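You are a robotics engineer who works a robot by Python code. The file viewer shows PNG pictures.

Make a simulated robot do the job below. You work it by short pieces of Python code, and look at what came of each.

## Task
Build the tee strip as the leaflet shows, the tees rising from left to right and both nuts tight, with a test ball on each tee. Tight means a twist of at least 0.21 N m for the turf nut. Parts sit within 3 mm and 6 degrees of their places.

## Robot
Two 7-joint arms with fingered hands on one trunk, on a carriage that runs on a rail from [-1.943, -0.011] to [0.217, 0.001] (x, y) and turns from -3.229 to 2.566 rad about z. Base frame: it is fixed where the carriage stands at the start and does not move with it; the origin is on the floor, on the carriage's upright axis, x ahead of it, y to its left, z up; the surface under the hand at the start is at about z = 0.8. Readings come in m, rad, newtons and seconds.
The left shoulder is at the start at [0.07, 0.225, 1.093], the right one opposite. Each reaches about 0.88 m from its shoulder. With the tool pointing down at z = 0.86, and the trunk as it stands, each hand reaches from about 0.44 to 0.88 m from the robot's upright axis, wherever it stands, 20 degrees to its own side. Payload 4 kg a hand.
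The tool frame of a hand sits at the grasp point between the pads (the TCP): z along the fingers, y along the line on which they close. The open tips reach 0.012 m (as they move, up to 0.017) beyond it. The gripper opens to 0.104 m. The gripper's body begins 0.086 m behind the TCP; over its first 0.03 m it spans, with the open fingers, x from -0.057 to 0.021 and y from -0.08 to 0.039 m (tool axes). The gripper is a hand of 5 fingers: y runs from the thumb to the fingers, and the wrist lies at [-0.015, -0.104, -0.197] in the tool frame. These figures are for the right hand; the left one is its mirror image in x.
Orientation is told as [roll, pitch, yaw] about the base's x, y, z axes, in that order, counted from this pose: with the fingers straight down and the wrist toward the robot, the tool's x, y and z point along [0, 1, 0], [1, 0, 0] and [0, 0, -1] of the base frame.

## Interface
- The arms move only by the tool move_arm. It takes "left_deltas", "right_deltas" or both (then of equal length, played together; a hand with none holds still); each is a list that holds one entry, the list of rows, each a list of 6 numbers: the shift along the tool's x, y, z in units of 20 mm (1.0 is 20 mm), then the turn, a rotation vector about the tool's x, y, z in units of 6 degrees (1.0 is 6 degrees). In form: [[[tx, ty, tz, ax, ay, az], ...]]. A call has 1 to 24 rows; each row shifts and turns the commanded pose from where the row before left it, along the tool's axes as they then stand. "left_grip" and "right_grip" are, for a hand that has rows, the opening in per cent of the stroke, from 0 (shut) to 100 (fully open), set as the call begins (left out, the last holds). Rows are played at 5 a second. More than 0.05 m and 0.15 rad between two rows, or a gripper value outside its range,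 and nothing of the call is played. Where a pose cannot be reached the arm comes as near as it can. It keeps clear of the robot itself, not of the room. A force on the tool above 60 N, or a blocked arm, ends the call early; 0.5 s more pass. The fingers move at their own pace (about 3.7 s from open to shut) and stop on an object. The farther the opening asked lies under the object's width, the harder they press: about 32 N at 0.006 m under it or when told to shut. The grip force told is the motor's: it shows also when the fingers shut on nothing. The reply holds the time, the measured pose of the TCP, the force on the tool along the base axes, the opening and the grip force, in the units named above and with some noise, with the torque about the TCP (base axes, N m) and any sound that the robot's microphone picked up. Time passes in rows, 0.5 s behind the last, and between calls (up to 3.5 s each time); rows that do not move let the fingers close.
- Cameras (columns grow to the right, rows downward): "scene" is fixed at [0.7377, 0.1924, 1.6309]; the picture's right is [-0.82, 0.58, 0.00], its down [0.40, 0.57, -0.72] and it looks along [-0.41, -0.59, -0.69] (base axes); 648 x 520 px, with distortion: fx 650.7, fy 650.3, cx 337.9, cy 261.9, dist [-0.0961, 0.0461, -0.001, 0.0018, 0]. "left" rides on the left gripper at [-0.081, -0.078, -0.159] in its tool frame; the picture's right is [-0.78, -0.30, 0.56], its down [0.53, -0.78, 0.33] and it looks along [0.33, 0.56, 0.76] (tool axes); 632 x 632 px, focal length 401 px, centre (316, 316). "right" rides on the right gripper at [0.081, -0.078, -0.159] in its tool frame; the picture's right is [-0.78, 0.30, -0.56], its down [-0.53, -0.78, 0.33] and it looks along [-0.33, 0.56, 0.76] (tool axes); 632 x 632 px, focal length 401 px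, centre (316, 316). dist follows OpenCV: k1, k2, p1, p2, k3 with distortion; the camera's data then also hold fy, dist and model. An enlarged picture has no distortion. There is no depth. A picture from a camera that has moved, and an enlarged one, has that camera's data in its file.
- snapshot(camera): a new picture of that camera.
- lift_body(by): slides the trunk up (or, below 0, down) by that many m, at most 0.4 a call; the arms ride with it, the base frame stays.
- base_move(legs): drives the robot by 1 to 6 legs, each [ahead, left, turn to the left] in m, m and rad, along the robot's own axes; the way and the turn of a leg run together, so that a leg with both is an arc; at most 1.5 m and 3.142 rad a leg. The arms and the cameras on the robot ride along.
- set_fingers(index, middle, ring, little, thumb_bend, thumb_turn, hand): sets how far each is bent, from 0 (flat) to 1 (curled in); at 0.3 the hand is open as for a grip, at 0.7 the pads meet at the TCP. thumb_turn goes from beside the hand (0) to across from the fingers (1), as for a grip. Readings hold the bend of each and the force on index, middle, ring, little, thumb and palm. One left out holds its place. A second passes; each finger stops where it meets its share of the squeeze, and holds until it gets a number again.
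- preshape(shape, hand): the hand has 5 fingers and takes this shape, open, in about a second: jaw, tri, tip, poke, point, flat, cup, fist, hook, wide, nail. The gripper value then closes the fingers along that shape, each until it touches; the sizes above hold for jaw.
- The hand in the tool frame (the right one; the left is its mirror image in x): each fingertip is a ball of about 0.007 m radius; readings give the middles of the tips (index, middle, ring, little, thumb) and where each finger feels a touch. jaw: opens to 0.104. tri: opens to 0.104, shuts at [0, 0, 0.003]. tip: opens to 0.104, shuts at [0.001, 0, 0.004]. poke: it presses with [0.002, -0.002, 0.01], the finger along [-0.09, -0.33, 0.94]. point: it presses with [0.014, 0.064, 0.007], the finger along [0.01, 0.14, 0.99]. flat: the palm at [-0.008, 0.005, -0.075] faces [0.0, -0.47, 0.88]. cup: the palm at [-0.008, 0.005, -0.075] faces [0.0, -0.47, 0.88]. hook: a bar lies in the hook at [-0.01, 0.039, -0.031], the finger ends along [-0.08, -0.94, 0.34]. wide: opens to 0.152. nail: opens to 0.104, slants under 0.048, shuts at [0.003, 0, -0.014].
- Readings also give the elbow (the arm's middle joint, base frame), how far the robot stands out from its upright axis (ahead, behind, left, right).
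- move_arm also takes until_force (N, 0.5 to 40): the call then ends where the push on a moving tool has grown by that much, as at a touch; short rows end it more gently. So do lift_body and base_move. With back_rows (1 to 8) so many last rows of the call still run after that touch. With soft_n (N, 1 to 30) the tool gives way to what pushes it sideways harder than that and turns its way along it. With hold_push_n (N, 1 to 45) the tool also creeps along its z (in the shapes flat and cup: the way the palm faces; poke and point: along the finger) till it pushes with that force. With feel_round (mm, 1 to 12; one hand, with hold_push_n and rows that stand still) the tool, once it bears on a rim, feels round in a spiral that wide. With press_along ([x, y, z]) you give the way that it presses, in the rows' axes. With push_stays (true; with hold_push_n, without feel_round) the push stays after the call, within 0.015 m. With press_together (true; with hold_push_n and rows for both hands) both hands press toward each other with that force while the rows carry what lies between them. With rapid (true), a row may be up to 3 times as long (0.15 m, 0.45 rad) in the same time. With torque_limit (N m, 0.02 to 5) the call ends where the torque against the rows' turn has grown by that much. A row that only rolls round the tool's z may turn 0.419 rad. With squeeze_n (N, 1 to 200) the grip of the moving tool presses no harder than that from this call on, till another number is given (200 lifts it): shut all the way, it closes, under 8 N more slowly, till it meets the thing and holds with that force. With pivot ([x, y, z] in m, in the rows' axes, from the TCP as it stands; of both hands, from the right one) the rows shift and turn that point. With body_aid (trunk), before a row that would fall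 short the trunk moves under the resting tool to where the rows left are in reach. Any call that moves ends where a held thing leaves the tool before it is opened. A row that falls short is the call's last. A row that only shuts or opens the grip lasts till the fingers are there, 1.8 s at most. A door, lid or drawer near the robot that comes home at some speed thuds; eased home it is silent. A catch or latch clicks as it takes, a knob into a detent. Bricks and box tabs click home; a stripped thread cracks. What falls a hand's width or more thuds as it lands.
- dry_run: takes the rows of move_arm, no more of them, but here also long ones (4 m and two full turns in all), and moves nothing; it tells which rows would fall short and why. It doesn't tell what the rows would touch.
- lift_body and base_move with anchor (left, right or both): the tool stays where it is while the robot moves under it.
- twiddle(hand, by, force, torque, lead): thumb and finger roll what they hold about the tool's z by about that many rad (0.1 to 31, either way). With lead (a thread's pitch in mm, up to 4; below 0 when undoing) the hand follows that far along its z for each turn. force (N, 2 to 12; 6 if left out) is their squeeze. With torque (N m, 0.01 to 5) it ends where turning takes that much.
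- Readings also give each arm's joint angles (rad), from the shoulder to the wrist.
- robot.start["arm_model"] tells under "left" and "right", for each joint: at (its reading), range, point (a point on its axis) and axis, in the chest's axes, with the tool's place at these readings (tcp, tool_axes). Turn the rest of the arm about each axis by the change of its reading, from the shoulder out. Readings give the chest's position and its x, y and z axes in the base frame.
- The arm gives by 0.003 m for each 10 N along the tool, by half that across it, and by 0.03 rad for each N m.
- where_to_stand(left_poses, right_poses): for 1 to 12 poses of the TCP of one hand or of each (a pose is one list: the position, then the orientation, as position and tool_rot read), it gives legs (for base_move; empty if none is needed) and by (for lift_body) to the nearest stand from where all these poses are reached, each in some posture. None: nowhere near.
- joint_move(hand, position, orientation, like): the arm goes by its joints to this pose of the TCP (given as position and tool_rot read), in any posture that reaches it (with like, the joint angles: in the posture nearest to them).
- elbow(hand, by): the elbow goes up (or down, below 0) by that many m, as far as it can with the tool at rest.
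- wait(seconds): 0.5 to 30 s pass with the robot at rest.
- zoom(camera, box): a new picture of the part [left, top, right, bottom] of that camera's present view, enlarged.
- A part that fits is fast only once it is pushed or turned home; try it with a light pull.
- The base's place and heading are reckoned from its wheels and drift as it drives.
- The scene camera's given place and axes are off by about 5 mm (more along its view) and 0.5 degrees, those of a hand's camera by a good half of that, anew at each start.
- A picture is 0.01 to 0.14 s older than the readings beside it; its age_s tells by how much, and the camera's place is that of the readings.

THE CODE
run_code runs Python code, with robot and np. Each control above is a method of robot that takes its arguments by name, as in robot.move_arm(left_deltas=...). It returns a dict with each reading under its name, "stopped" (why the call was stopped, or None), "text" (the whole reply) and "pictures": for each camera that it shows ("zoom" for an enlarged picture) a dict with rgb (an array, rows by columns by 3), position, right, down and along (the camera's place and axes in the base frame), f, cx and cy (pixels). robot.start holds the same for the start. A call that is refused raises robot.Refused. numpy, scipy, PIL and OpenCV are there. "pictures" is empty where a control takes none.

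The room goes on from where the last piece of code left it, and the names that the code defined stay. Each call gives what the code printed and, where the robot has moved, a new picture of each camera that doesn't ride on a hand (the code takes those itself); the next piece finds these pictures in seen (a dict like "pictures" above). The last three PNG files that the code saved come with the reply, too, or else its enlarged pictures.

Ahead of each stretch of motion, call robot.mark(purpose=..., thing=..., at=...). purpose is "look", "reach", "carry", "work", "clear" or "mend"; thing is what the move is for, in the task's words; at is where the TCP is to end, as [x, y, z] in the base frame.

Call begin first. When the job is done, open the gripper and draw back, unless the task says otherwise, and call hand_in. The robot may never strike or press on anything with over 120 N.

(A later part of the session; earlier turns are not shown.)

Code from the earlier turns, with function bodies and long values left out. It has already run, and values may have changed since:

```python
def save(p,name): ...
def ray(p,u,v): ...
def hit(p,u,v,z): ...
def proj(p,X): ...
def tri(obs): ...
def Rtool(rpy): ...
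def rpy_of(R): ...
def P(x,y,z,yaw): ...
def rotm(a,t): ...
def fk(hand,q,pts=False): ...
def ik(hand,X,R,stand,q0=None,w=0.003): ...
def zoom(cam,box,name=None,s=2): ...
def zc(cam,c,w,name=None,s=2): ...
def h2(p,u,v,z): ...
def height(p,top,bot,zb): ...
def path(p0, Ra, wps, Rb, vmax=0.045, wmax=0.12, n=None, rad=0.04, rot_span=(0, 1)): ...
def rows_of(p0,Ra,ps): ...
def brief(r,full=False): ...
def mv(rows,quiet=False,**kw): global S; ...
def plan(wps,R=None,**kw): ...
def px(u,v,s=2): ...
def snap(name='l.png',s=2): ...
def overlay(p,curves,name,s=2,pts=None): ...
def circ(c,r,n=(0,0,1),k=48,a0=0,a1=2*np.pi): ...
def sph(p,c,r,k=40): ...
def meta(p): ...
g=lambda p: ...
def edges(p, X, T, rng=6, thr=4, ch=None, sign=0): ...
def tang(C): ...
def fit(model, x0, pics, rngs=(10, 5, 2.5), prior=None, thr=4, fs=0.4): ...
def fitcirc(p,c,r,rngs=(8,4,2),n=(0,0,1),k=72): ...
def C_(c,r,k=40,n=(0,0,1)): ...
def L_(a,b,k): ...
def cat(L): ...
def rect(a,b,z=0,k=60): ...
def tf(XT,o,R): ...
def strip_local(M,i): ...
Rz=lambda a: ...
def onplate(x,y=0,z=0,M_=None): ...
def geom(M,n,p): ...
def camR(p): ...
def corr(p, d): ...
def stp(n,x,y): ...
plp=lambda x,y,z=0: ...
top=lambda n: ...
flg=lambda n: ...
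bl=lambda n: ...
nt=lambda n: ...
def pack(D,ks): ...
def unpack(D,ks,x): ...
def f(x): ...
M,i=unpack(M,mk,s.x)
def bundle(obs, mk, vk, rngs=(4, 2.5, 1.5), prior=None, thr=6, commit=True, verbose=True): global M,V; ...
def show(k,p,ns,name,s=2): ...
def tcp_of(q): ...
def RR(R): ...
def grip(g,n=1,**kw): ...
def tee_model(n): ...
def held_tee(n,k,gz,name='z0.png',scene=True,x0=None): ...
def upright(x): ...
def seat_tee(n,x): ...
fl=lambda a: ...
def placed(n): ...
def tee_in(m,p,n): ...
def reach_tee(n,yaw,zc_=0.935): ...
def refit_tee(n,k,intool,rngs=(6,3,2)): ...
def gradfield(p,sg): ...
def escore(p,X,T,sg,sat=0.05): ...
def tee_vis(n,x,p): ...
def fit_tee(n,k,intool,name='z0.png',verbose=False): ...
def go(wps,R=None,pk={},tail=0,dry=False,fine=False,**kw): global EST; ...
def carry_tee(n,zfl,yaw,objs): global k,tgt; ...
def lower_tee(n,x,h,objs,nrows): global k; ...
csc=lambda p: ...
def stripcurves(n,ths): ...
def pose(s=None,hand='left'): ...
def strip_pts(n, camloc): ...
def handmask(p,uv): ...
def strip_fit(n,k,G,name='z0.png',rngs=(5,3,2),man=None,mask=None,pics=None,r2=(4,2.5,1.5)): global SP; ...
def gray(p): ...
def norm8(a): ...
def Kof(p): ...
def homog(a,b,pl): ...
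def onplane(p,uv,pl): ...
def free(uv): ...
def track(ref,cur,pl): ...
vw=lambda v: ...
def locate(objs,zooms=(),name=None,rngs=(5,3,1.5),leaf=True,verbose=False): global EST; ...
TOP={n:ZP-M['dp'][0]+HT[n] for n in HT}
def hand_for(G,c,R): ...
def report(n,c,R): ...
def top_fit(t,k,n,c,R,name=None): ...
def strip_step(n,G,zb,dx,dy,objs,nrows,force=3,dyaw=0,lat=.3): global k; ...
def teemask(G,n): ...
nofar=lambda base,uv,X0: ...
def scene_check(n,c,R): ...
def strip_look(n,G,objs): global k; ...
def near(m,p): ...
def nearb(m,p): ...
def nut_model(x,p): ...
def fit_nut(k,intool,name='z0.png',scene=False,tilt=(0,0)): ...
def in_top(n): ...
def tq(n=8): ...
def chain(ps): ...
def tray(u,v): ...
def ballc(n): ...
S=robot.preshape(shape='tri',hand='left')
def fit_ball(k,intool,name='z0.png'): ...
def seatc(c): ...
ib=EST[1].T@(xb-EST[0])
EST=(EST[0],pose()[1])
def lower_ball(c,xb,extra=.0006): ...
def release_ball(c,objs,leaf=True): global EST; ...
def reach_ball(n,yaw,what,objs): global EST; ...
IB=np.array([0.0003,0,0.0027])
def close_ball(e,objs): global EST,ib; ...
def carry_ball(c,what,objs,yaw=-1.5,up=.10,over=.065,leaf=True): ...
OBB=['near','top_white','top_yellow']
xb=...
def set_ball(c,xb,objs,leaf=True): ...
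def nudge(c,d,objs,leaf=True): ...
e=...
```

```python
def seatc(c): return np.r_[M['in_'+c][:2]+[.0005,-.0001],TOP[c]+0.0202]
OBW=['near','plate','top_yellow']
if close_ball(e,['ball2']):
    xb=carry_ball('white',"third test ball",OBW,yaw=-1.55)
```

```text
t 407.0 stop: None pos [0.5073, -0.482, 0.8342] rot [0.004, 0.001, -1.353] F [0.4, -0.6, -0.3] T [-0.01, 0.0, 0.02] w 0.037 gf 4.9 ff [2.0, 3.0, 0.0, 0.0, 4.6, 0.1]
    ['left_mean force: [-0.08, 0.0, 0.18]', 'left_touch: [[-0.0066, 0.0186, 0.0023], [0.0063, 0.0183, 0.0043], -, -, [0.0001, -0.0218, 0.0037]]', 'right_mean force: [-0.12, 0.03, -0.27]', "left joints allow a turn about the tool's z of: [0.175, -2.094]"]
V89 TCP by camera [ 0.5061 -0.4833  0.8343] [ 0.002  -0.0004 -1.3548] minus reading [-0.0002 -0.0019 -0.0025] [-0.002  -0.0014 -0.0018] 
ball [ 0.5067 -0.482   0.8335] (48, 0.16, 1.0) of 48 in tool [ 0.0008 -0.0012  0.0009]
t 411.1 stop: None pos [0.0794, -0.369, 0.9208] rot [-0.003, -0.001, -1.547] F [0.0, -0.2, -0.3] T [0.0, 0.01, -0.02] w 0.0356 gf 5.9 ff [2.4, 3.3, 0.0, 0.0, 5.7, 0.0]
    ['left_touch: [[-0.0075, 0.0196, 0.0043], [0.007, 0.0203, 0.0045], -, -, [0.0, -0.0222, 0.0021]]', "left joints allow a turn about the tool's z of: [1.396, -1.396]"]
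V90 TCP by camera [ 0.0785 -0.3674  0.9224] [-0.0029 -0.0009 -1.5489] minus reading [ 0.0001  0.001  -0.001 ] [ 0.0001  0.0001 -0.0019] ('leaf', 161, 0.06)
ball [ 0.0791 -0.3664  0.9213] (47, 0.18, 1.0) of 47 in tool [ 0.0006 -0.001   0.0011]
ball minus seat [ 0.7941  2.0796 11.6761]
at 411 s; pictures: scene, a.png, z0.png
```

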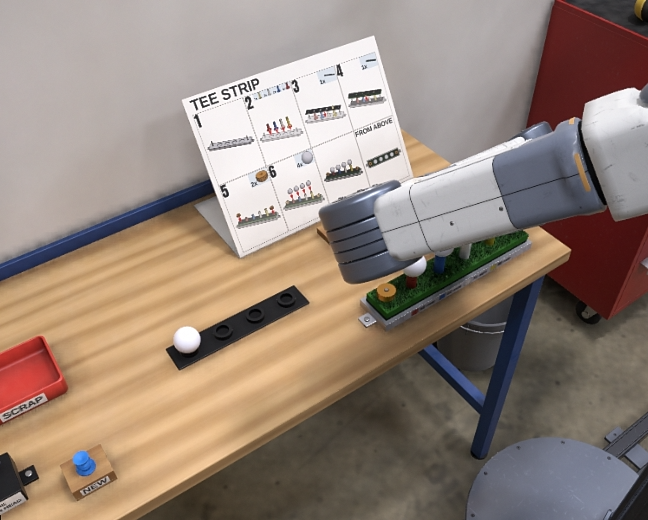

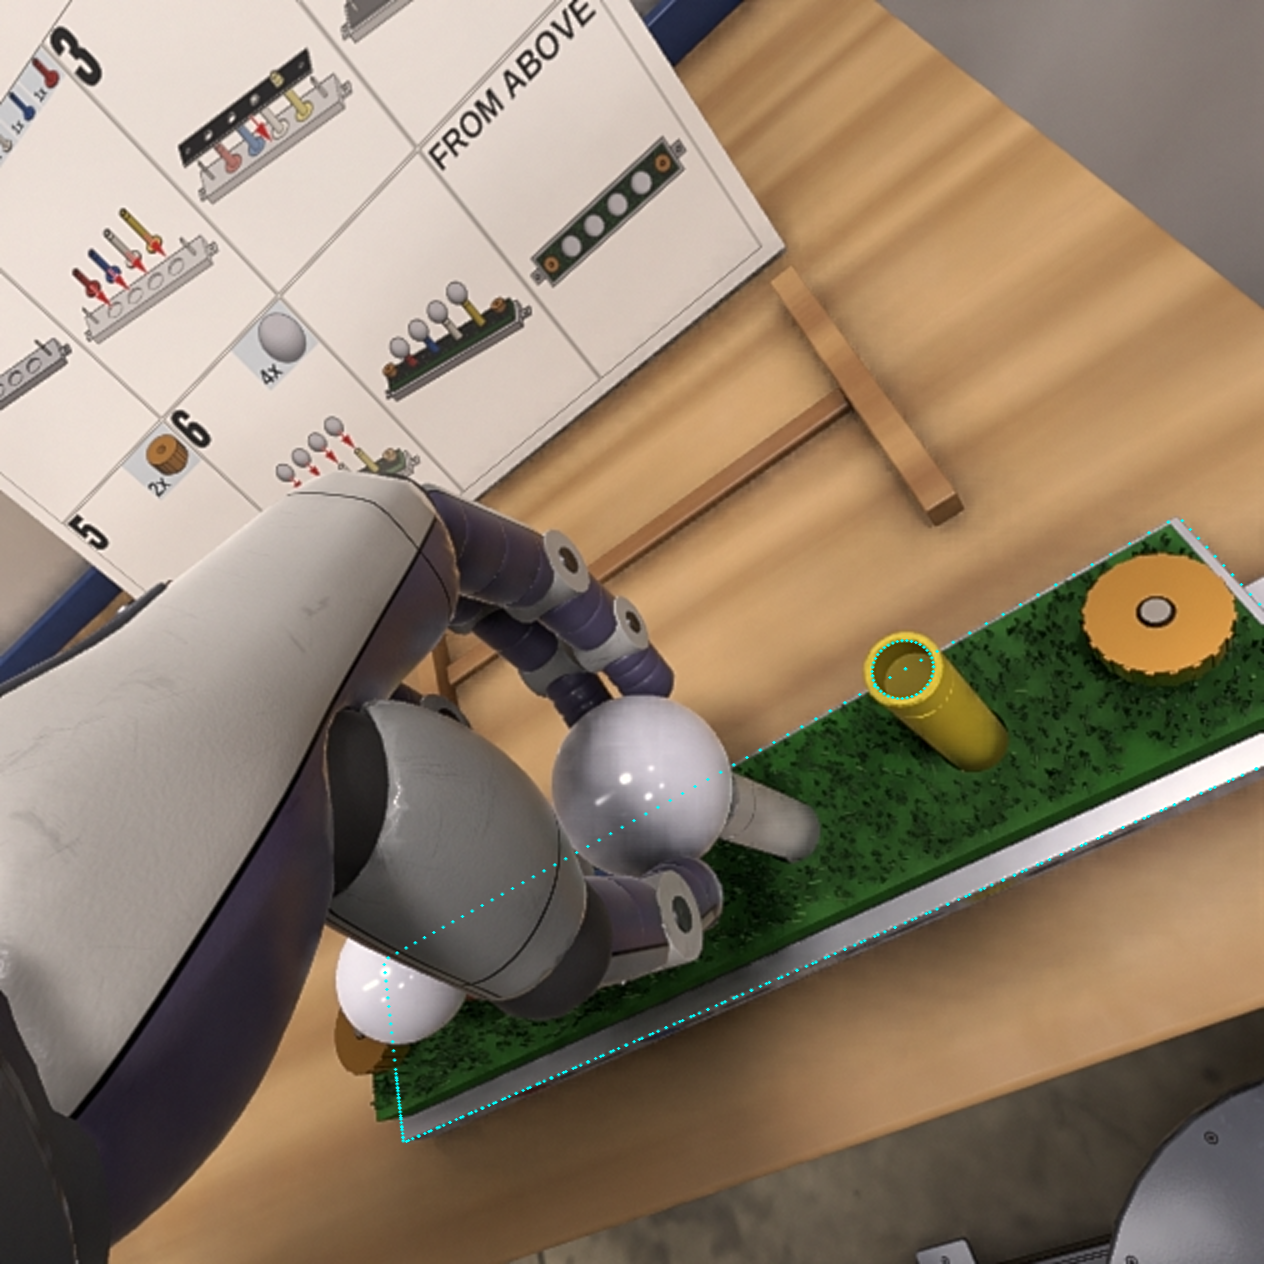

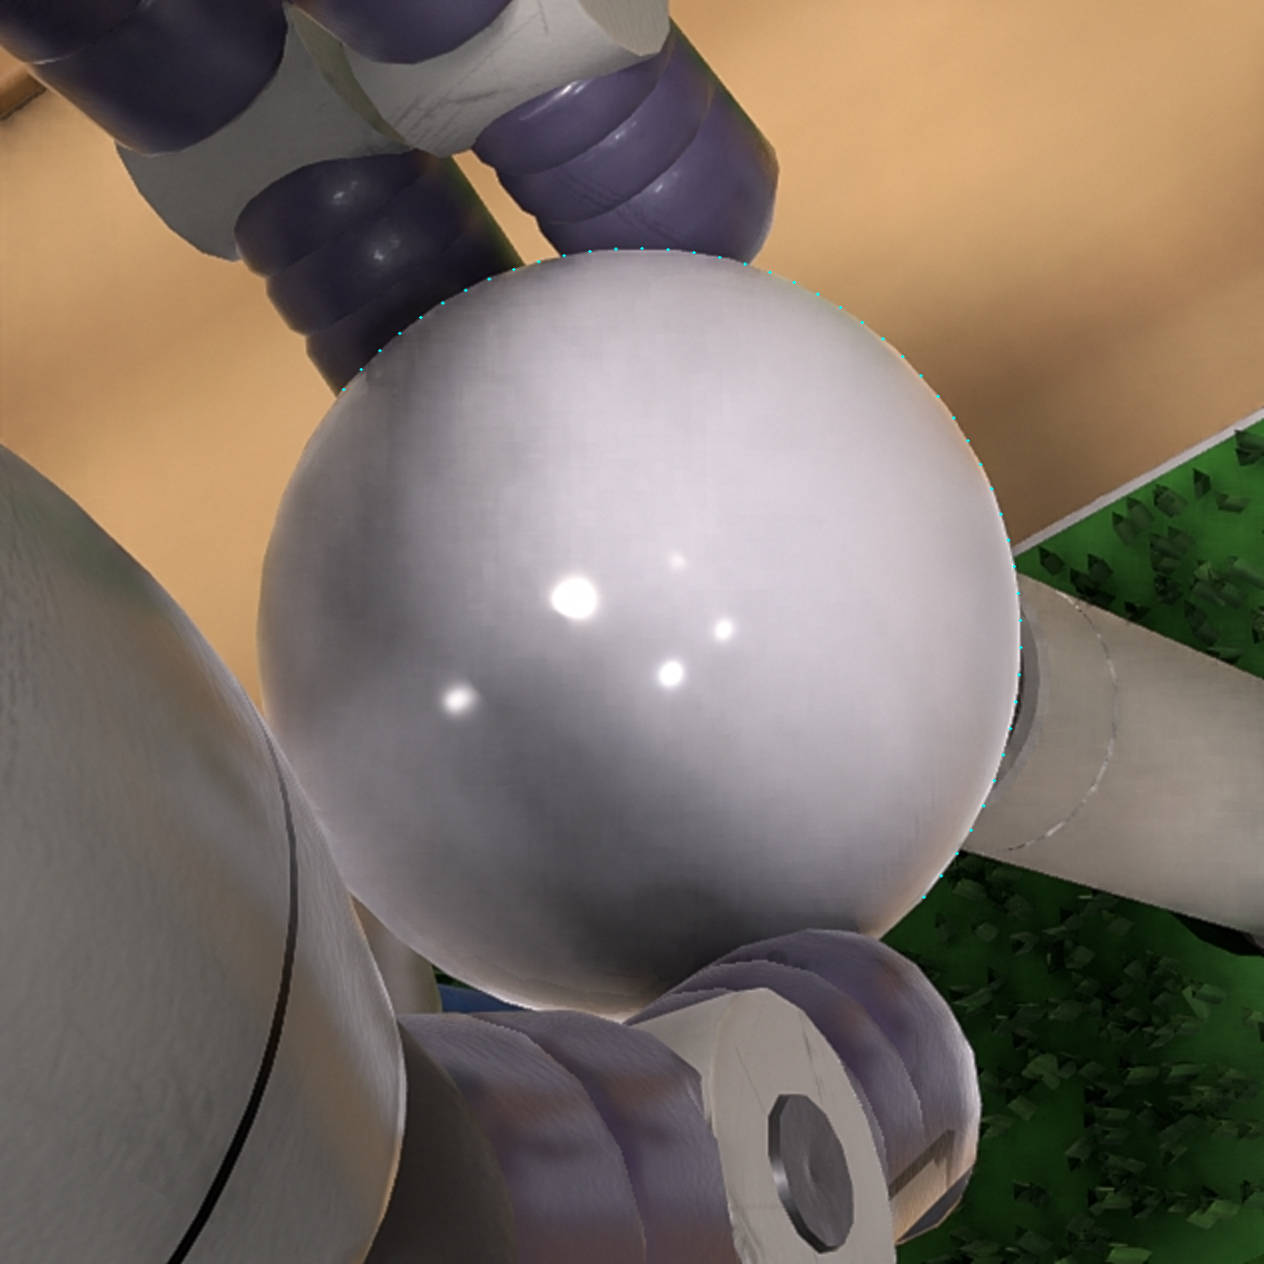

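```python
b1=ballc('ball1')+[0,0,.003]
rows=rows_of(EST[0],EST[1],[(EST[0]+[0,0,.065],RR(-1.5)),(b1+[0,0,.1],RR(-1.25)),(b1,RR(-1.2))]);t_=robot.dry_run(left_deltas=[rows])['text'];print(t_)
if set_ball('white',xb,OBW) and release_ball('white',OBW) and t_.startswith('every'):
    e=reach_ball('ball1',-1.2,"fourth test ball",['ball1'])
```

```text
every row is in reach
left fingertips at the last pose, as now bent (base frame): [[0.569, -0.508, 0.832], [0.586, -0.502, 0.832], [0.591, -0.469, 0.901], [0.601, -0.463, 0.907], [0.559, -0.456, 0.833]]
t 412.4 stop: None pos [0.0783, -0.3715, 0.9081] rot [-0.003, -0.001, -1.547] F [0.5, 0.0, 0.6] T [-0.05, -0.01, 0.01] w 0.0354 gf 5.7 ff [2.9, 3.1, 0.0, 0.0, 5.8, 0.0]
    ['left_touch: [[-0.0069, 0.019, 0.0036], [0.0071, 0.0196, 0.004], -, -, [0.0004, -0.0225, 0.0028]]', "left joints allow a turn about the tool's z of: [1.396, -1.571]"]
V91 TCP by camera [ 0.077  -0.3702  0.9116] [-0.003  -0.0009 -1.5486] minus reading [-0.0003  0.0007  0.0009] [-0.      0.0001 -0.0016] ('leaf', 175, 0.06)
ball [ 0.0776 -0.369   0.9104] (46, 0.19, 0.98) of 46 in tool [ 0.0006 -0.0012  0.0012]
ball minus seat [-0.7254 -0.487   0.7504]
t 413.9 stop: None pos [0.0785, -0.3702, 0.9086] rot [-0.003, -0.001, -1.547] F [1.3, -0.3, 0.6] T [-0.01, -0.01, 0.01] w 0.0628 gf 0.1 ff [0.1, 0.0, 0.0, 0.1, 0.0, 0.1]
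    ['left_mean force: [0.0, -0.14, 0.4]', 'right_mean force: [-0.05, 0.02, -0.13]', "left joints allow a turn about the tool's z of: [1.396, -1.571]"]
V92 TCP by camera [ 0.0768 -0.3701  0.9105] [-0.0029 -0.0005 -1.5485] minus reading [-0.0007 -0.0005 -0.0007] [ 0.0001  0.0005 -0.0015] ('leaf', 174, 0.05)
ball [ 0.0777 -0.3686  0.9095] (50, 0.17, 1.0) of 50 in tool [ 0.0009 -0.0015  0.0009]
released: ball minus seat [-0.6334 -0.1127 -0.0926]
t 418.1 stop: None pos [0.5687, -0.4821, 0.8361] rot [0.0, -0.001, -1.195] F [0.3, 0.4, -1.4] T [-0.01, 0.02, -0.01] w 0.0631 gf 0.1 ff [0.0, 0.1, 0.0, 0.1, 0.1, 0.0]
    ["left joints allow a turn about the tool's z of: [0.175, -1.745]"]
V93 TCP by camera [ 0.5679 -0.4829  0.8391] [ 0.0006 -0.0041 -1.1953] minus reading [ 0.0002 -0.0014  0.0004] [ 0.0006 -0.0031 -0.0003] 
ball [ 0.5689 -0.482   0.833 ] (51, 0.16, 1.0) of 51 in tool [ 0.0013 -0.0005  0.006 ]
at 418 s; pictures: scene, z1.png, a.png, z0.png
```

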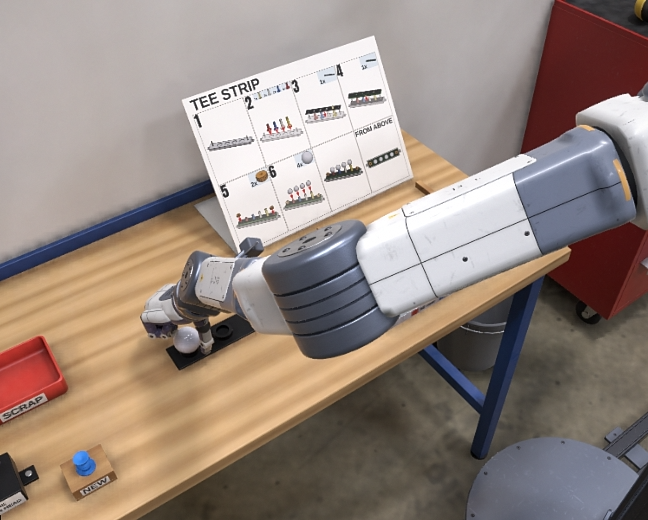

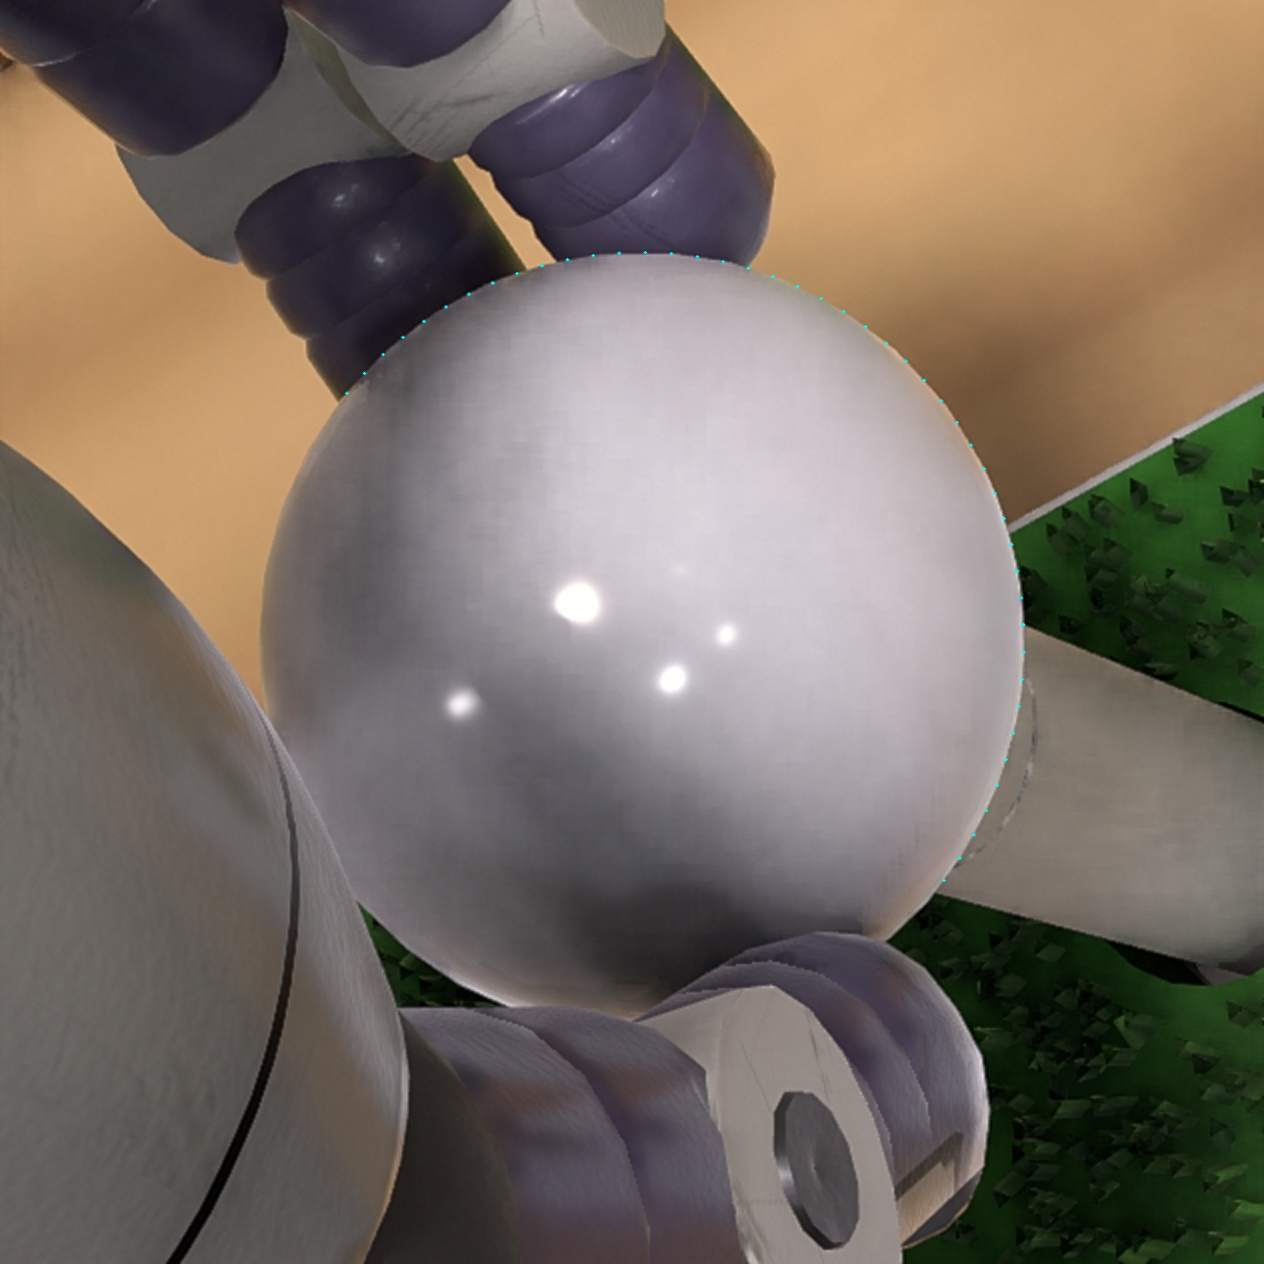

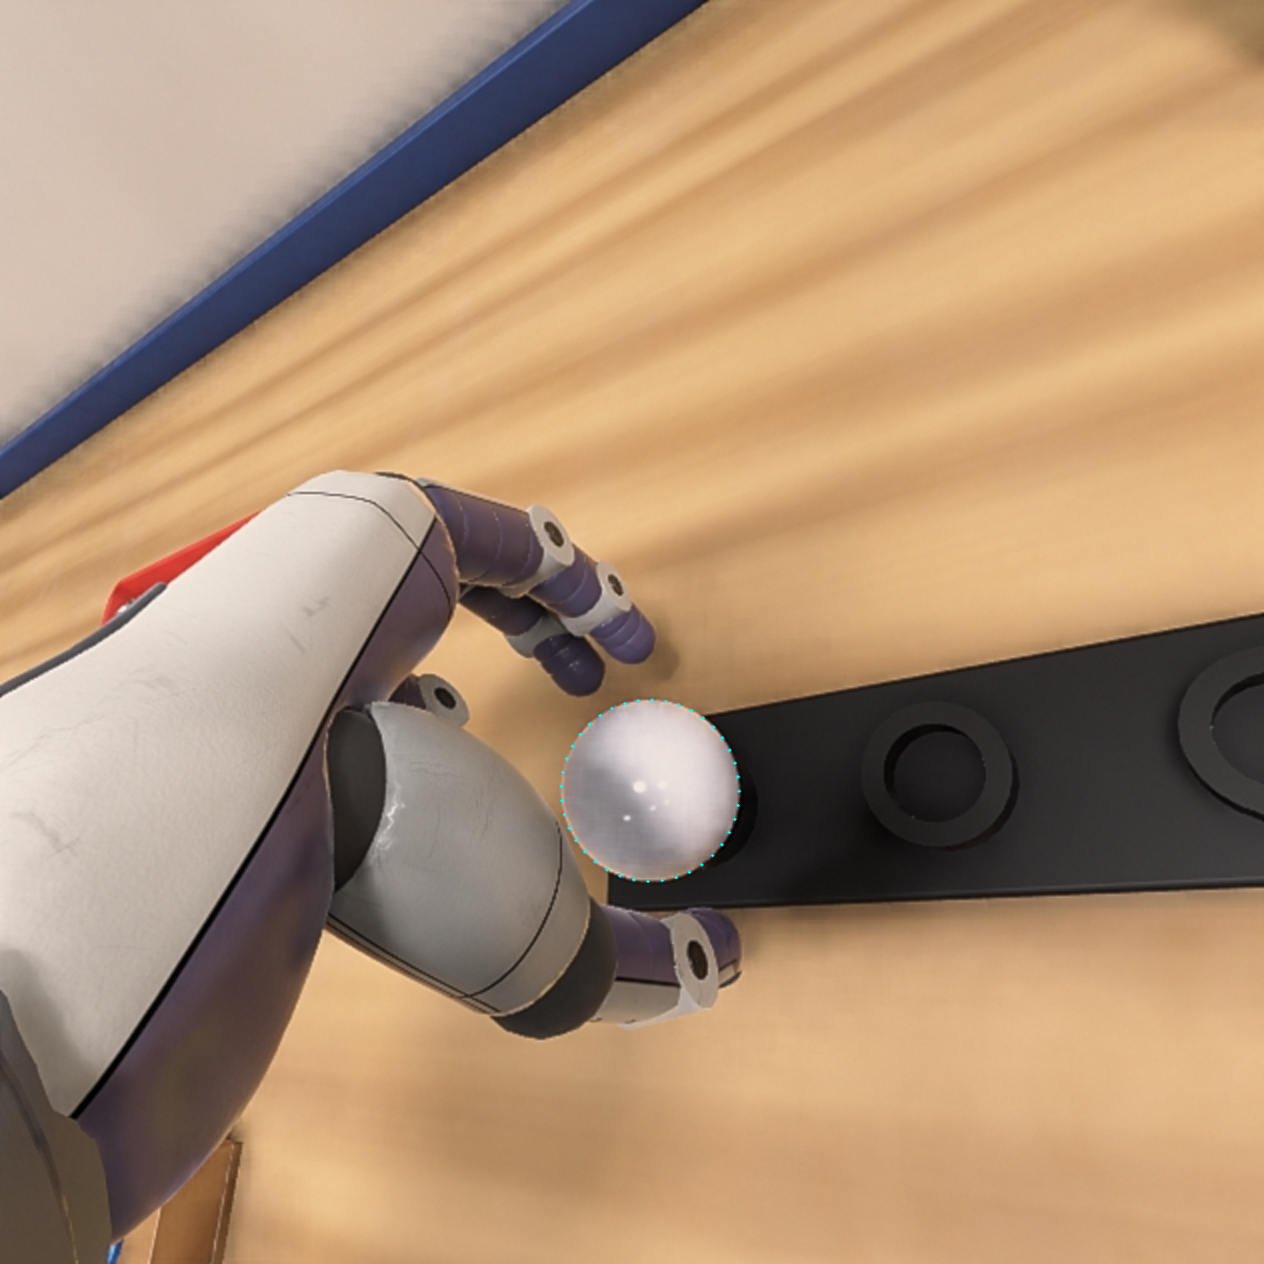

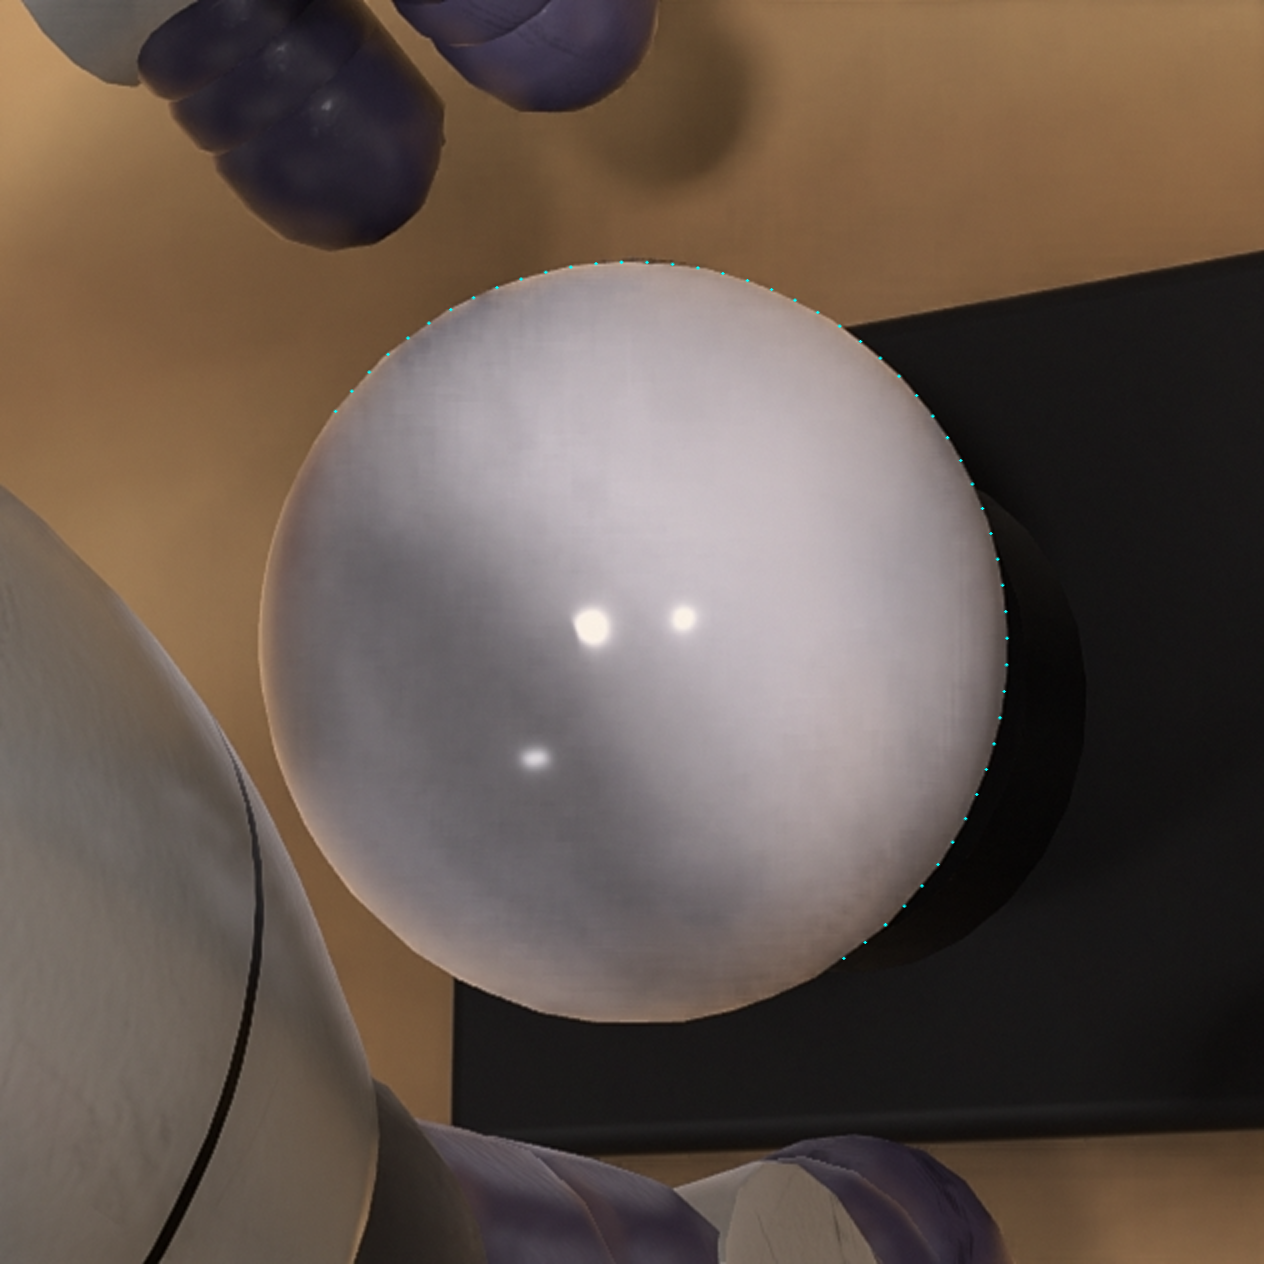

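```python
def seatc(c): return np.r_[M['in_'+c][:2]+[.0001,-.0001],TOP[c]+0.0202]
OBY=['near','plate']
if close_ball(e-[0,0,.0008],['ball1']):
    xb=carry_ball('yellow',"fourth test ball",OBY,yaw=-1.58)
```

```text
t 420.2 stop: None pos [0.5699, -0.4813, 0.8345] rot [0.0, -0.001, -1.195] F [1.5, -1.6, 0.7] T [0.02, 0.01, 0.0] w 0.0366 gf 4.3 ff [1.9, 2.9, 0.0, 0.0, 4.1, 0.0]
    ['left_mean force: [0.21, -0.39, 0.13]', 'left_touch: [[-0.0075, 0.0194, 0.004], [0.0074, 0.0192, 0.0046], -, -, [0.0, -0.0223, 0.0031]]', 'right_mean force: [0.06, 0.16, -0.13]', "left joints allow a turn about the tool's z of: [0.0, -1.745]"]
V94 TCP by camera [ 0.5681 -0.483   0.8369] [ 0.0013 -0.0032 -1.1956] minus reading [-0.0008 -0.0023 -0.0002] [ 0.0013 -0.0022 -0.0006] 
ball [ 0.5677 -0.4811  0.8354] (49, 0.16, 1.0) of 49 in tool [ 0.0003 -0.0019  0.0015]
t 424.9 stop: None pos [0.0165, -0.3669, 0.9315] rot [0.005, -0.005, -1.58] F [0.0, -1.1, -0.5] T [0.01, -0.06, -0.02] w 0.035 gf 5.5 ff [2.2, 3.7, 0.0, 0.1, 5.5, 0.0]
    ['left_touch: [[-0.0069, 0.018, 0.0047], [0.0081, 0.0193, 0.0034], -, -, [-0.0003, -0.0227, 0.0027]]', "left joints allow a turn about the tool's z of: [1.571, -0.698]"]
V95 TCP by camera [ 0.0164 -0.367   0.9336] [ 0.0039 -0.0052 -1.5781] minus reading [ 0.0009 -0.0007 -0.0005] [-0.0011 -0.0002  0.0019] ('leaf', 119, 0.06)
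ball [ 0.0168 -0.365   0.9319] (47, 0.15, 1.0) of 47 in tool [ 0.0004 -0.0021  0.0017]
ball minus seat [0.9178 3.5814 9.2526]
at 425 s; pictures: scene, a.png, z0.png
```

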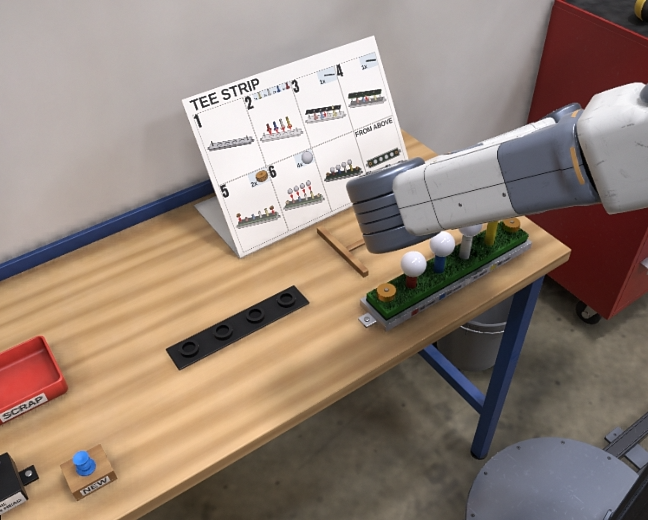

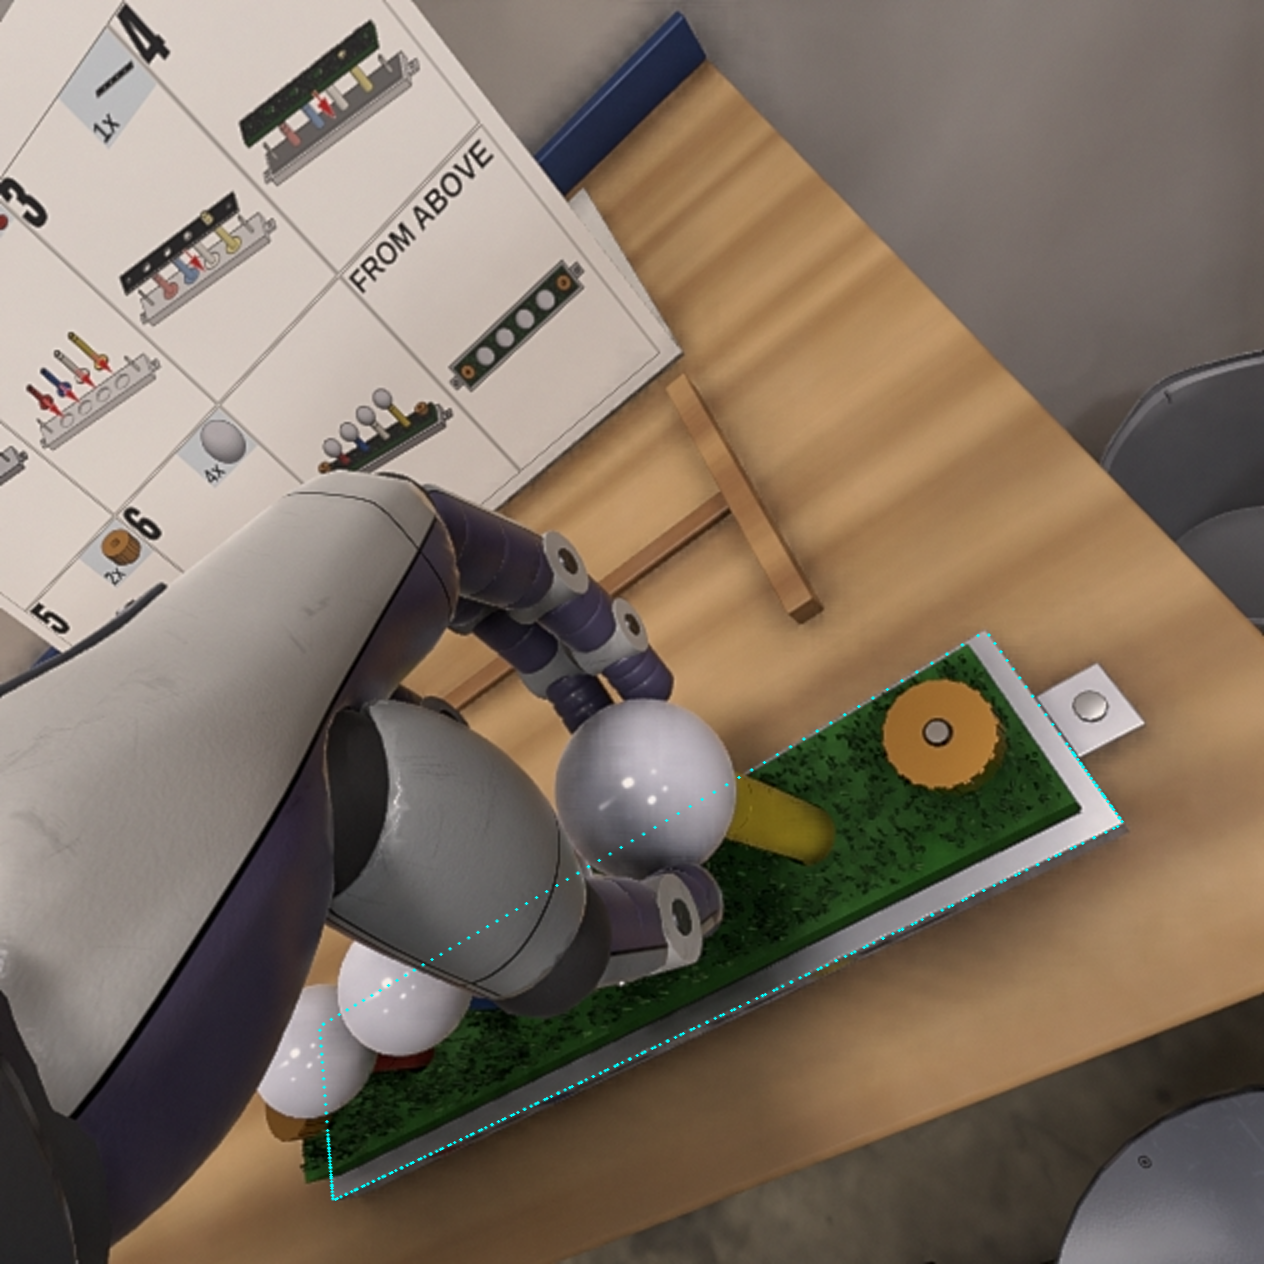

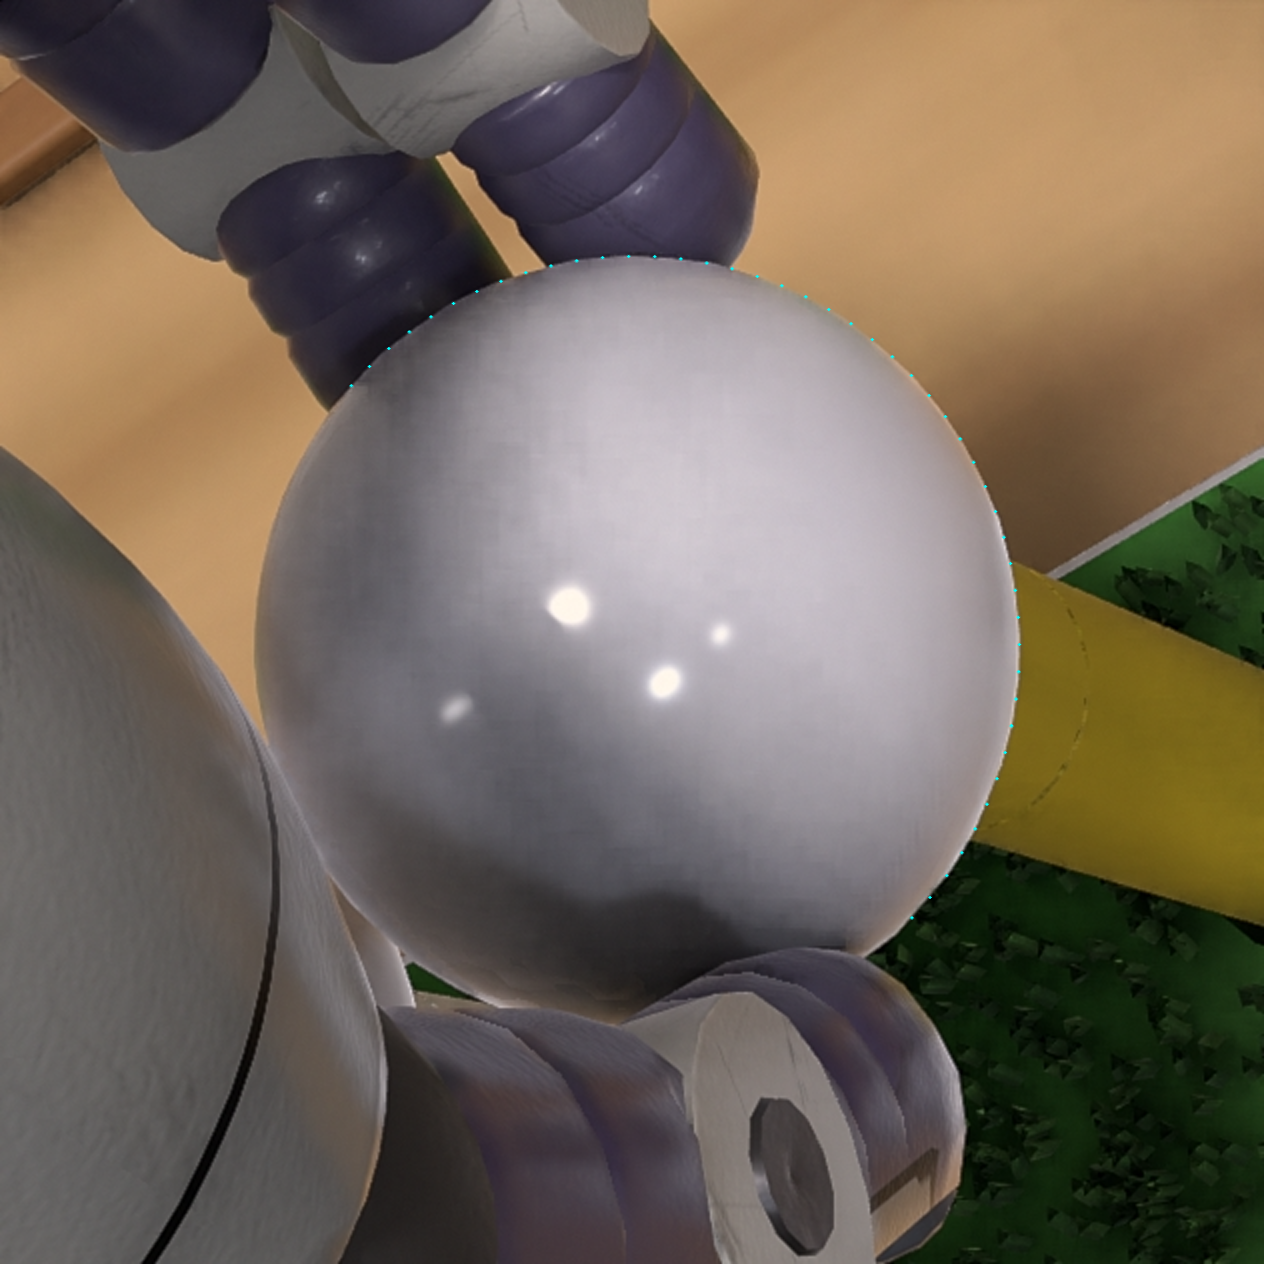

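```python
ok=set_ball('yellow',xb,OBY) and release_ball('yellow',OBY)
print(ok)
p0=EST[0]
for end,yw in (([-0.02,-0.40,1.12],-1.6),([0.016,-0.39,1.10],-1.58),([-0.04,-0.40,1.10],-1.7)):
    go([p0+[0,0,.08],end],yw,dry=True)
```

```text
t 427.2 stop: stopped in row 5 (left hand): the force on the tool changed by as much as was asked; the commanded pose now lies on the row's line, as far along as the tool got pos [0.0165, -0.3696, 0.9219] rot [0.005, -0.005, -1.58] F [-1.2, -1.0, 0.4] T [0.01, 0.0, -0.03] w 0.035 gf 6.5 ff [2.3, 3.8, 0.0, 0.0, 5.5, 0.0]
    ['left_touch: [[-0.0067, 0.0182, 0.0042], [0.0076, 0.0183, 0.0029], -, -, [0.0001, -0.0229, 0.0027]]', "left joints allow a turn about the tool's z of: [1.571, -1.571]", "stopped in row 5 (left hand): the force on the tool changed by as much as was asked; the commanded pose now lies on the row's line, as far along as the tool got"]
V96 TCP by camera [ 0.0163 -0.3689  0.9248] [ 0.0038 -0.0048 -1.578 ] minus reading [0.0008 0.0001 0.0003] [-0.0012  0.0002  0.002 ] ('leaf', 124, 0.06)
ball [ 0.0167 -0.367   0.9233] (47, 0.23, 0.98) of 47 in tool [ 0.0004 -0.002   0.0015]
ball minus seat [0.8001 1.5982 0.6467]
False
8 every row is in reach
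left fingertips at the last pose, as now bent (base frame): [[-0.029, -0.424, 1.114], [-0.011, -0.425, 1.114], [0.006, -0.398, 1.183], [0.017, -0.398, 1.188], [-0.018, -0.373, 1.115]]
7 every row is in reach
left fingertips at the last pose, as now bent (base frame): [[0.008, -0.415, 1.094], [0.026, -0.415, 1.094], [0.042, -0.388, 1.163], [0.053, -0.387, 1.168], [0.017, -0.363, 1.095]]
7 every row is in reach
left fingertips at the last pose, as now bent (base frame): [[-0.051, -0.423, 1.094], [-0.033, -0.426, 1.094], [-0.014, -0.401, 1.163], [-0.003, -0.401, 1.168], [-0.035, -0.373, 1.095]]
at 427 s; pictures: scene, z1.png
```

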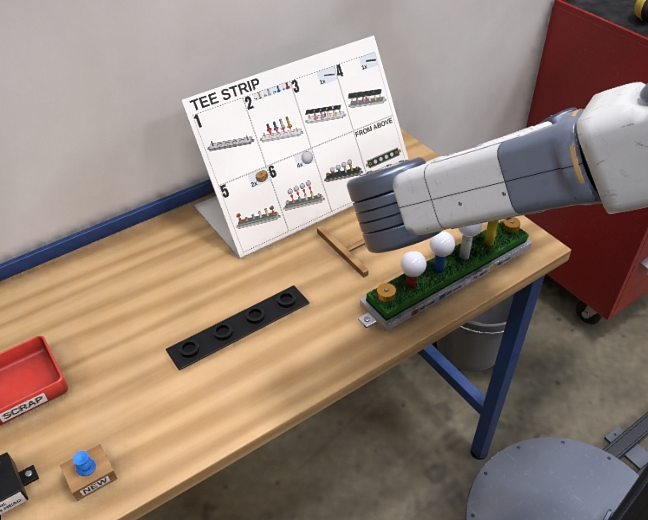

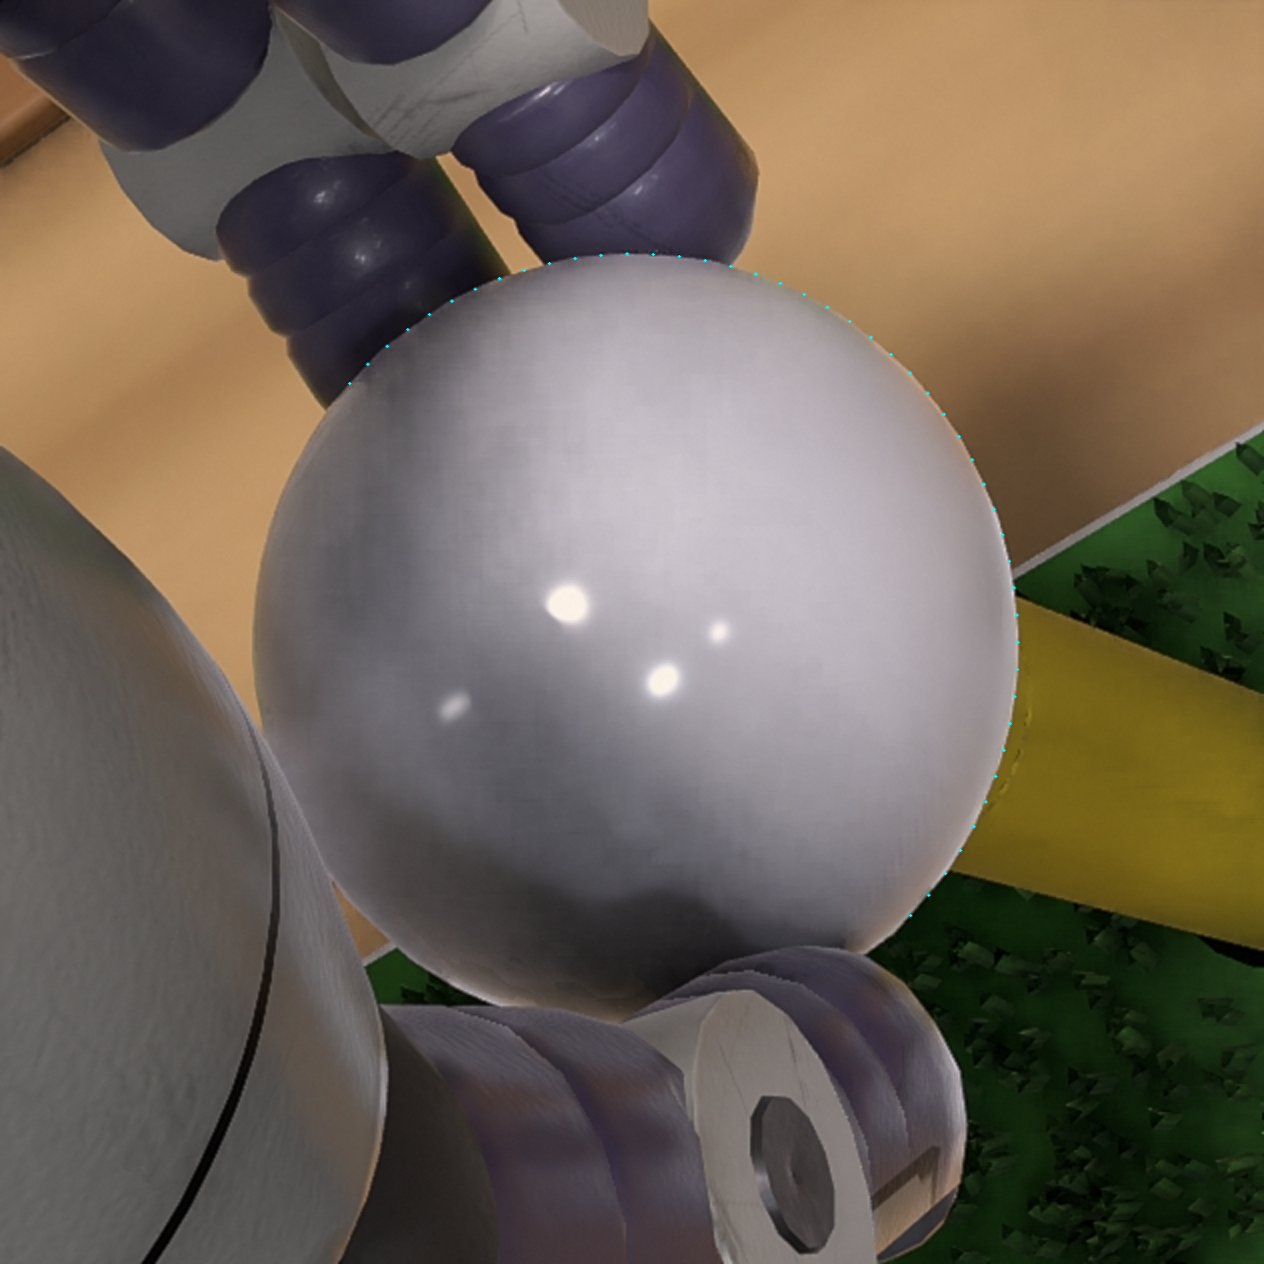

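```python
if nudge('yellow',np.array([-.0005,-.0012,-.0001]),OBY) and release_ball('yellow',OBY):
    p0=EST[0];end=np.array([0.016,-0.39,1.10])
    robot.mark(purpose="clear",thing="finished tee strip",at=fl(end))
    go([p0+[0,0,.08],end],-1.58,left_grip=100)
    p=snap('a.png')
    p=zc('scene',(447,258),200,'z2.png')
```

```text
t 427.8 stop: None pos [0.0185, -0.3709, 0.922] rot [0.005, -0.005, -1.58] F [-0.7, -0.2, 0.7] T [0.01, -0.02, -0.05] w 0.035 gf 6.0 ff [2.2, 3.6, 0.1, 0.0, 5.7, 0.0]
    ['left_touch: [[-0.0064, 0.0179, 0.0036], [0.0074, 0.02, 0.003], -, -, [-0.0002, -0.0232, 0.0033]]', "left joints allow a turn about the tool's z of: [1.571, -1.571]"]
V97 TCP by camera [ 0.0163 -0.3701  0.9248] [ 0.0036 -0.0045 -1.5785] minus reading [-0.0012  0.0002  0.0002] [-0.0014  0.0005  0.0015] ('leaf', 129, 0.06)
ball [ 0.0167 -0.3681  0.9233] (46, 0.14, 1.0) of 47 in tool [ 0.0004 -0.002   0.0016]
ball minus seat [0.7284 0.4667 0.652 ]
t 429.4 stop: None pos [0.0187, -0.3712, 0.9219] rot [0.005, -0.005, -1.58] F [0.2, 0.4, 0.5] T [0.02, -0.01, -0.03] w 0.0645 gf 0.0 ff [0.1, 0.0, 0.1, 0.0, 0.1, 0.0]
    ['left_mean force: [-0.03, 0.07, 0.12]', 'right_mean force: [0.02, 0.05, 0.06]', "left joints allow a turn about the tool's z of: [1.571, -1.571]"]
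V98 TCP by camera [ 0.0165 -0.3706  0.9249] [ 0.0035 -0.0051 -1.5782] minus reading [-0.0012 -0.      0.0004] [-0.0015 -0.0001  0.0018] ('leaf', 125, 0.05)
ball [ 0.0157 -0.3686  0.9227] (50, 0.18, 0.96) of 50 in tool [-0.0008 -0.002   0.0021]
released: ball minus seat [-0.2134 -0.0357  0.1337]
t 431.3 stop: None pos [0.0144, -0.39, 1.0977] rot [-0.001, 0.005, -1.587] F [-0.1, -0.3, -0.2] T [0.03, 0.01, -0.01] w 0.0956 gf 0.1 ff [0.0, 0.0, 0.0, 0.0, 0.0, 0.1]
    ["left joints allow a turn about the tool's z of: [4.363, -1.396]"]
at 432 s; pictures: scene, a.png, z2.png
```

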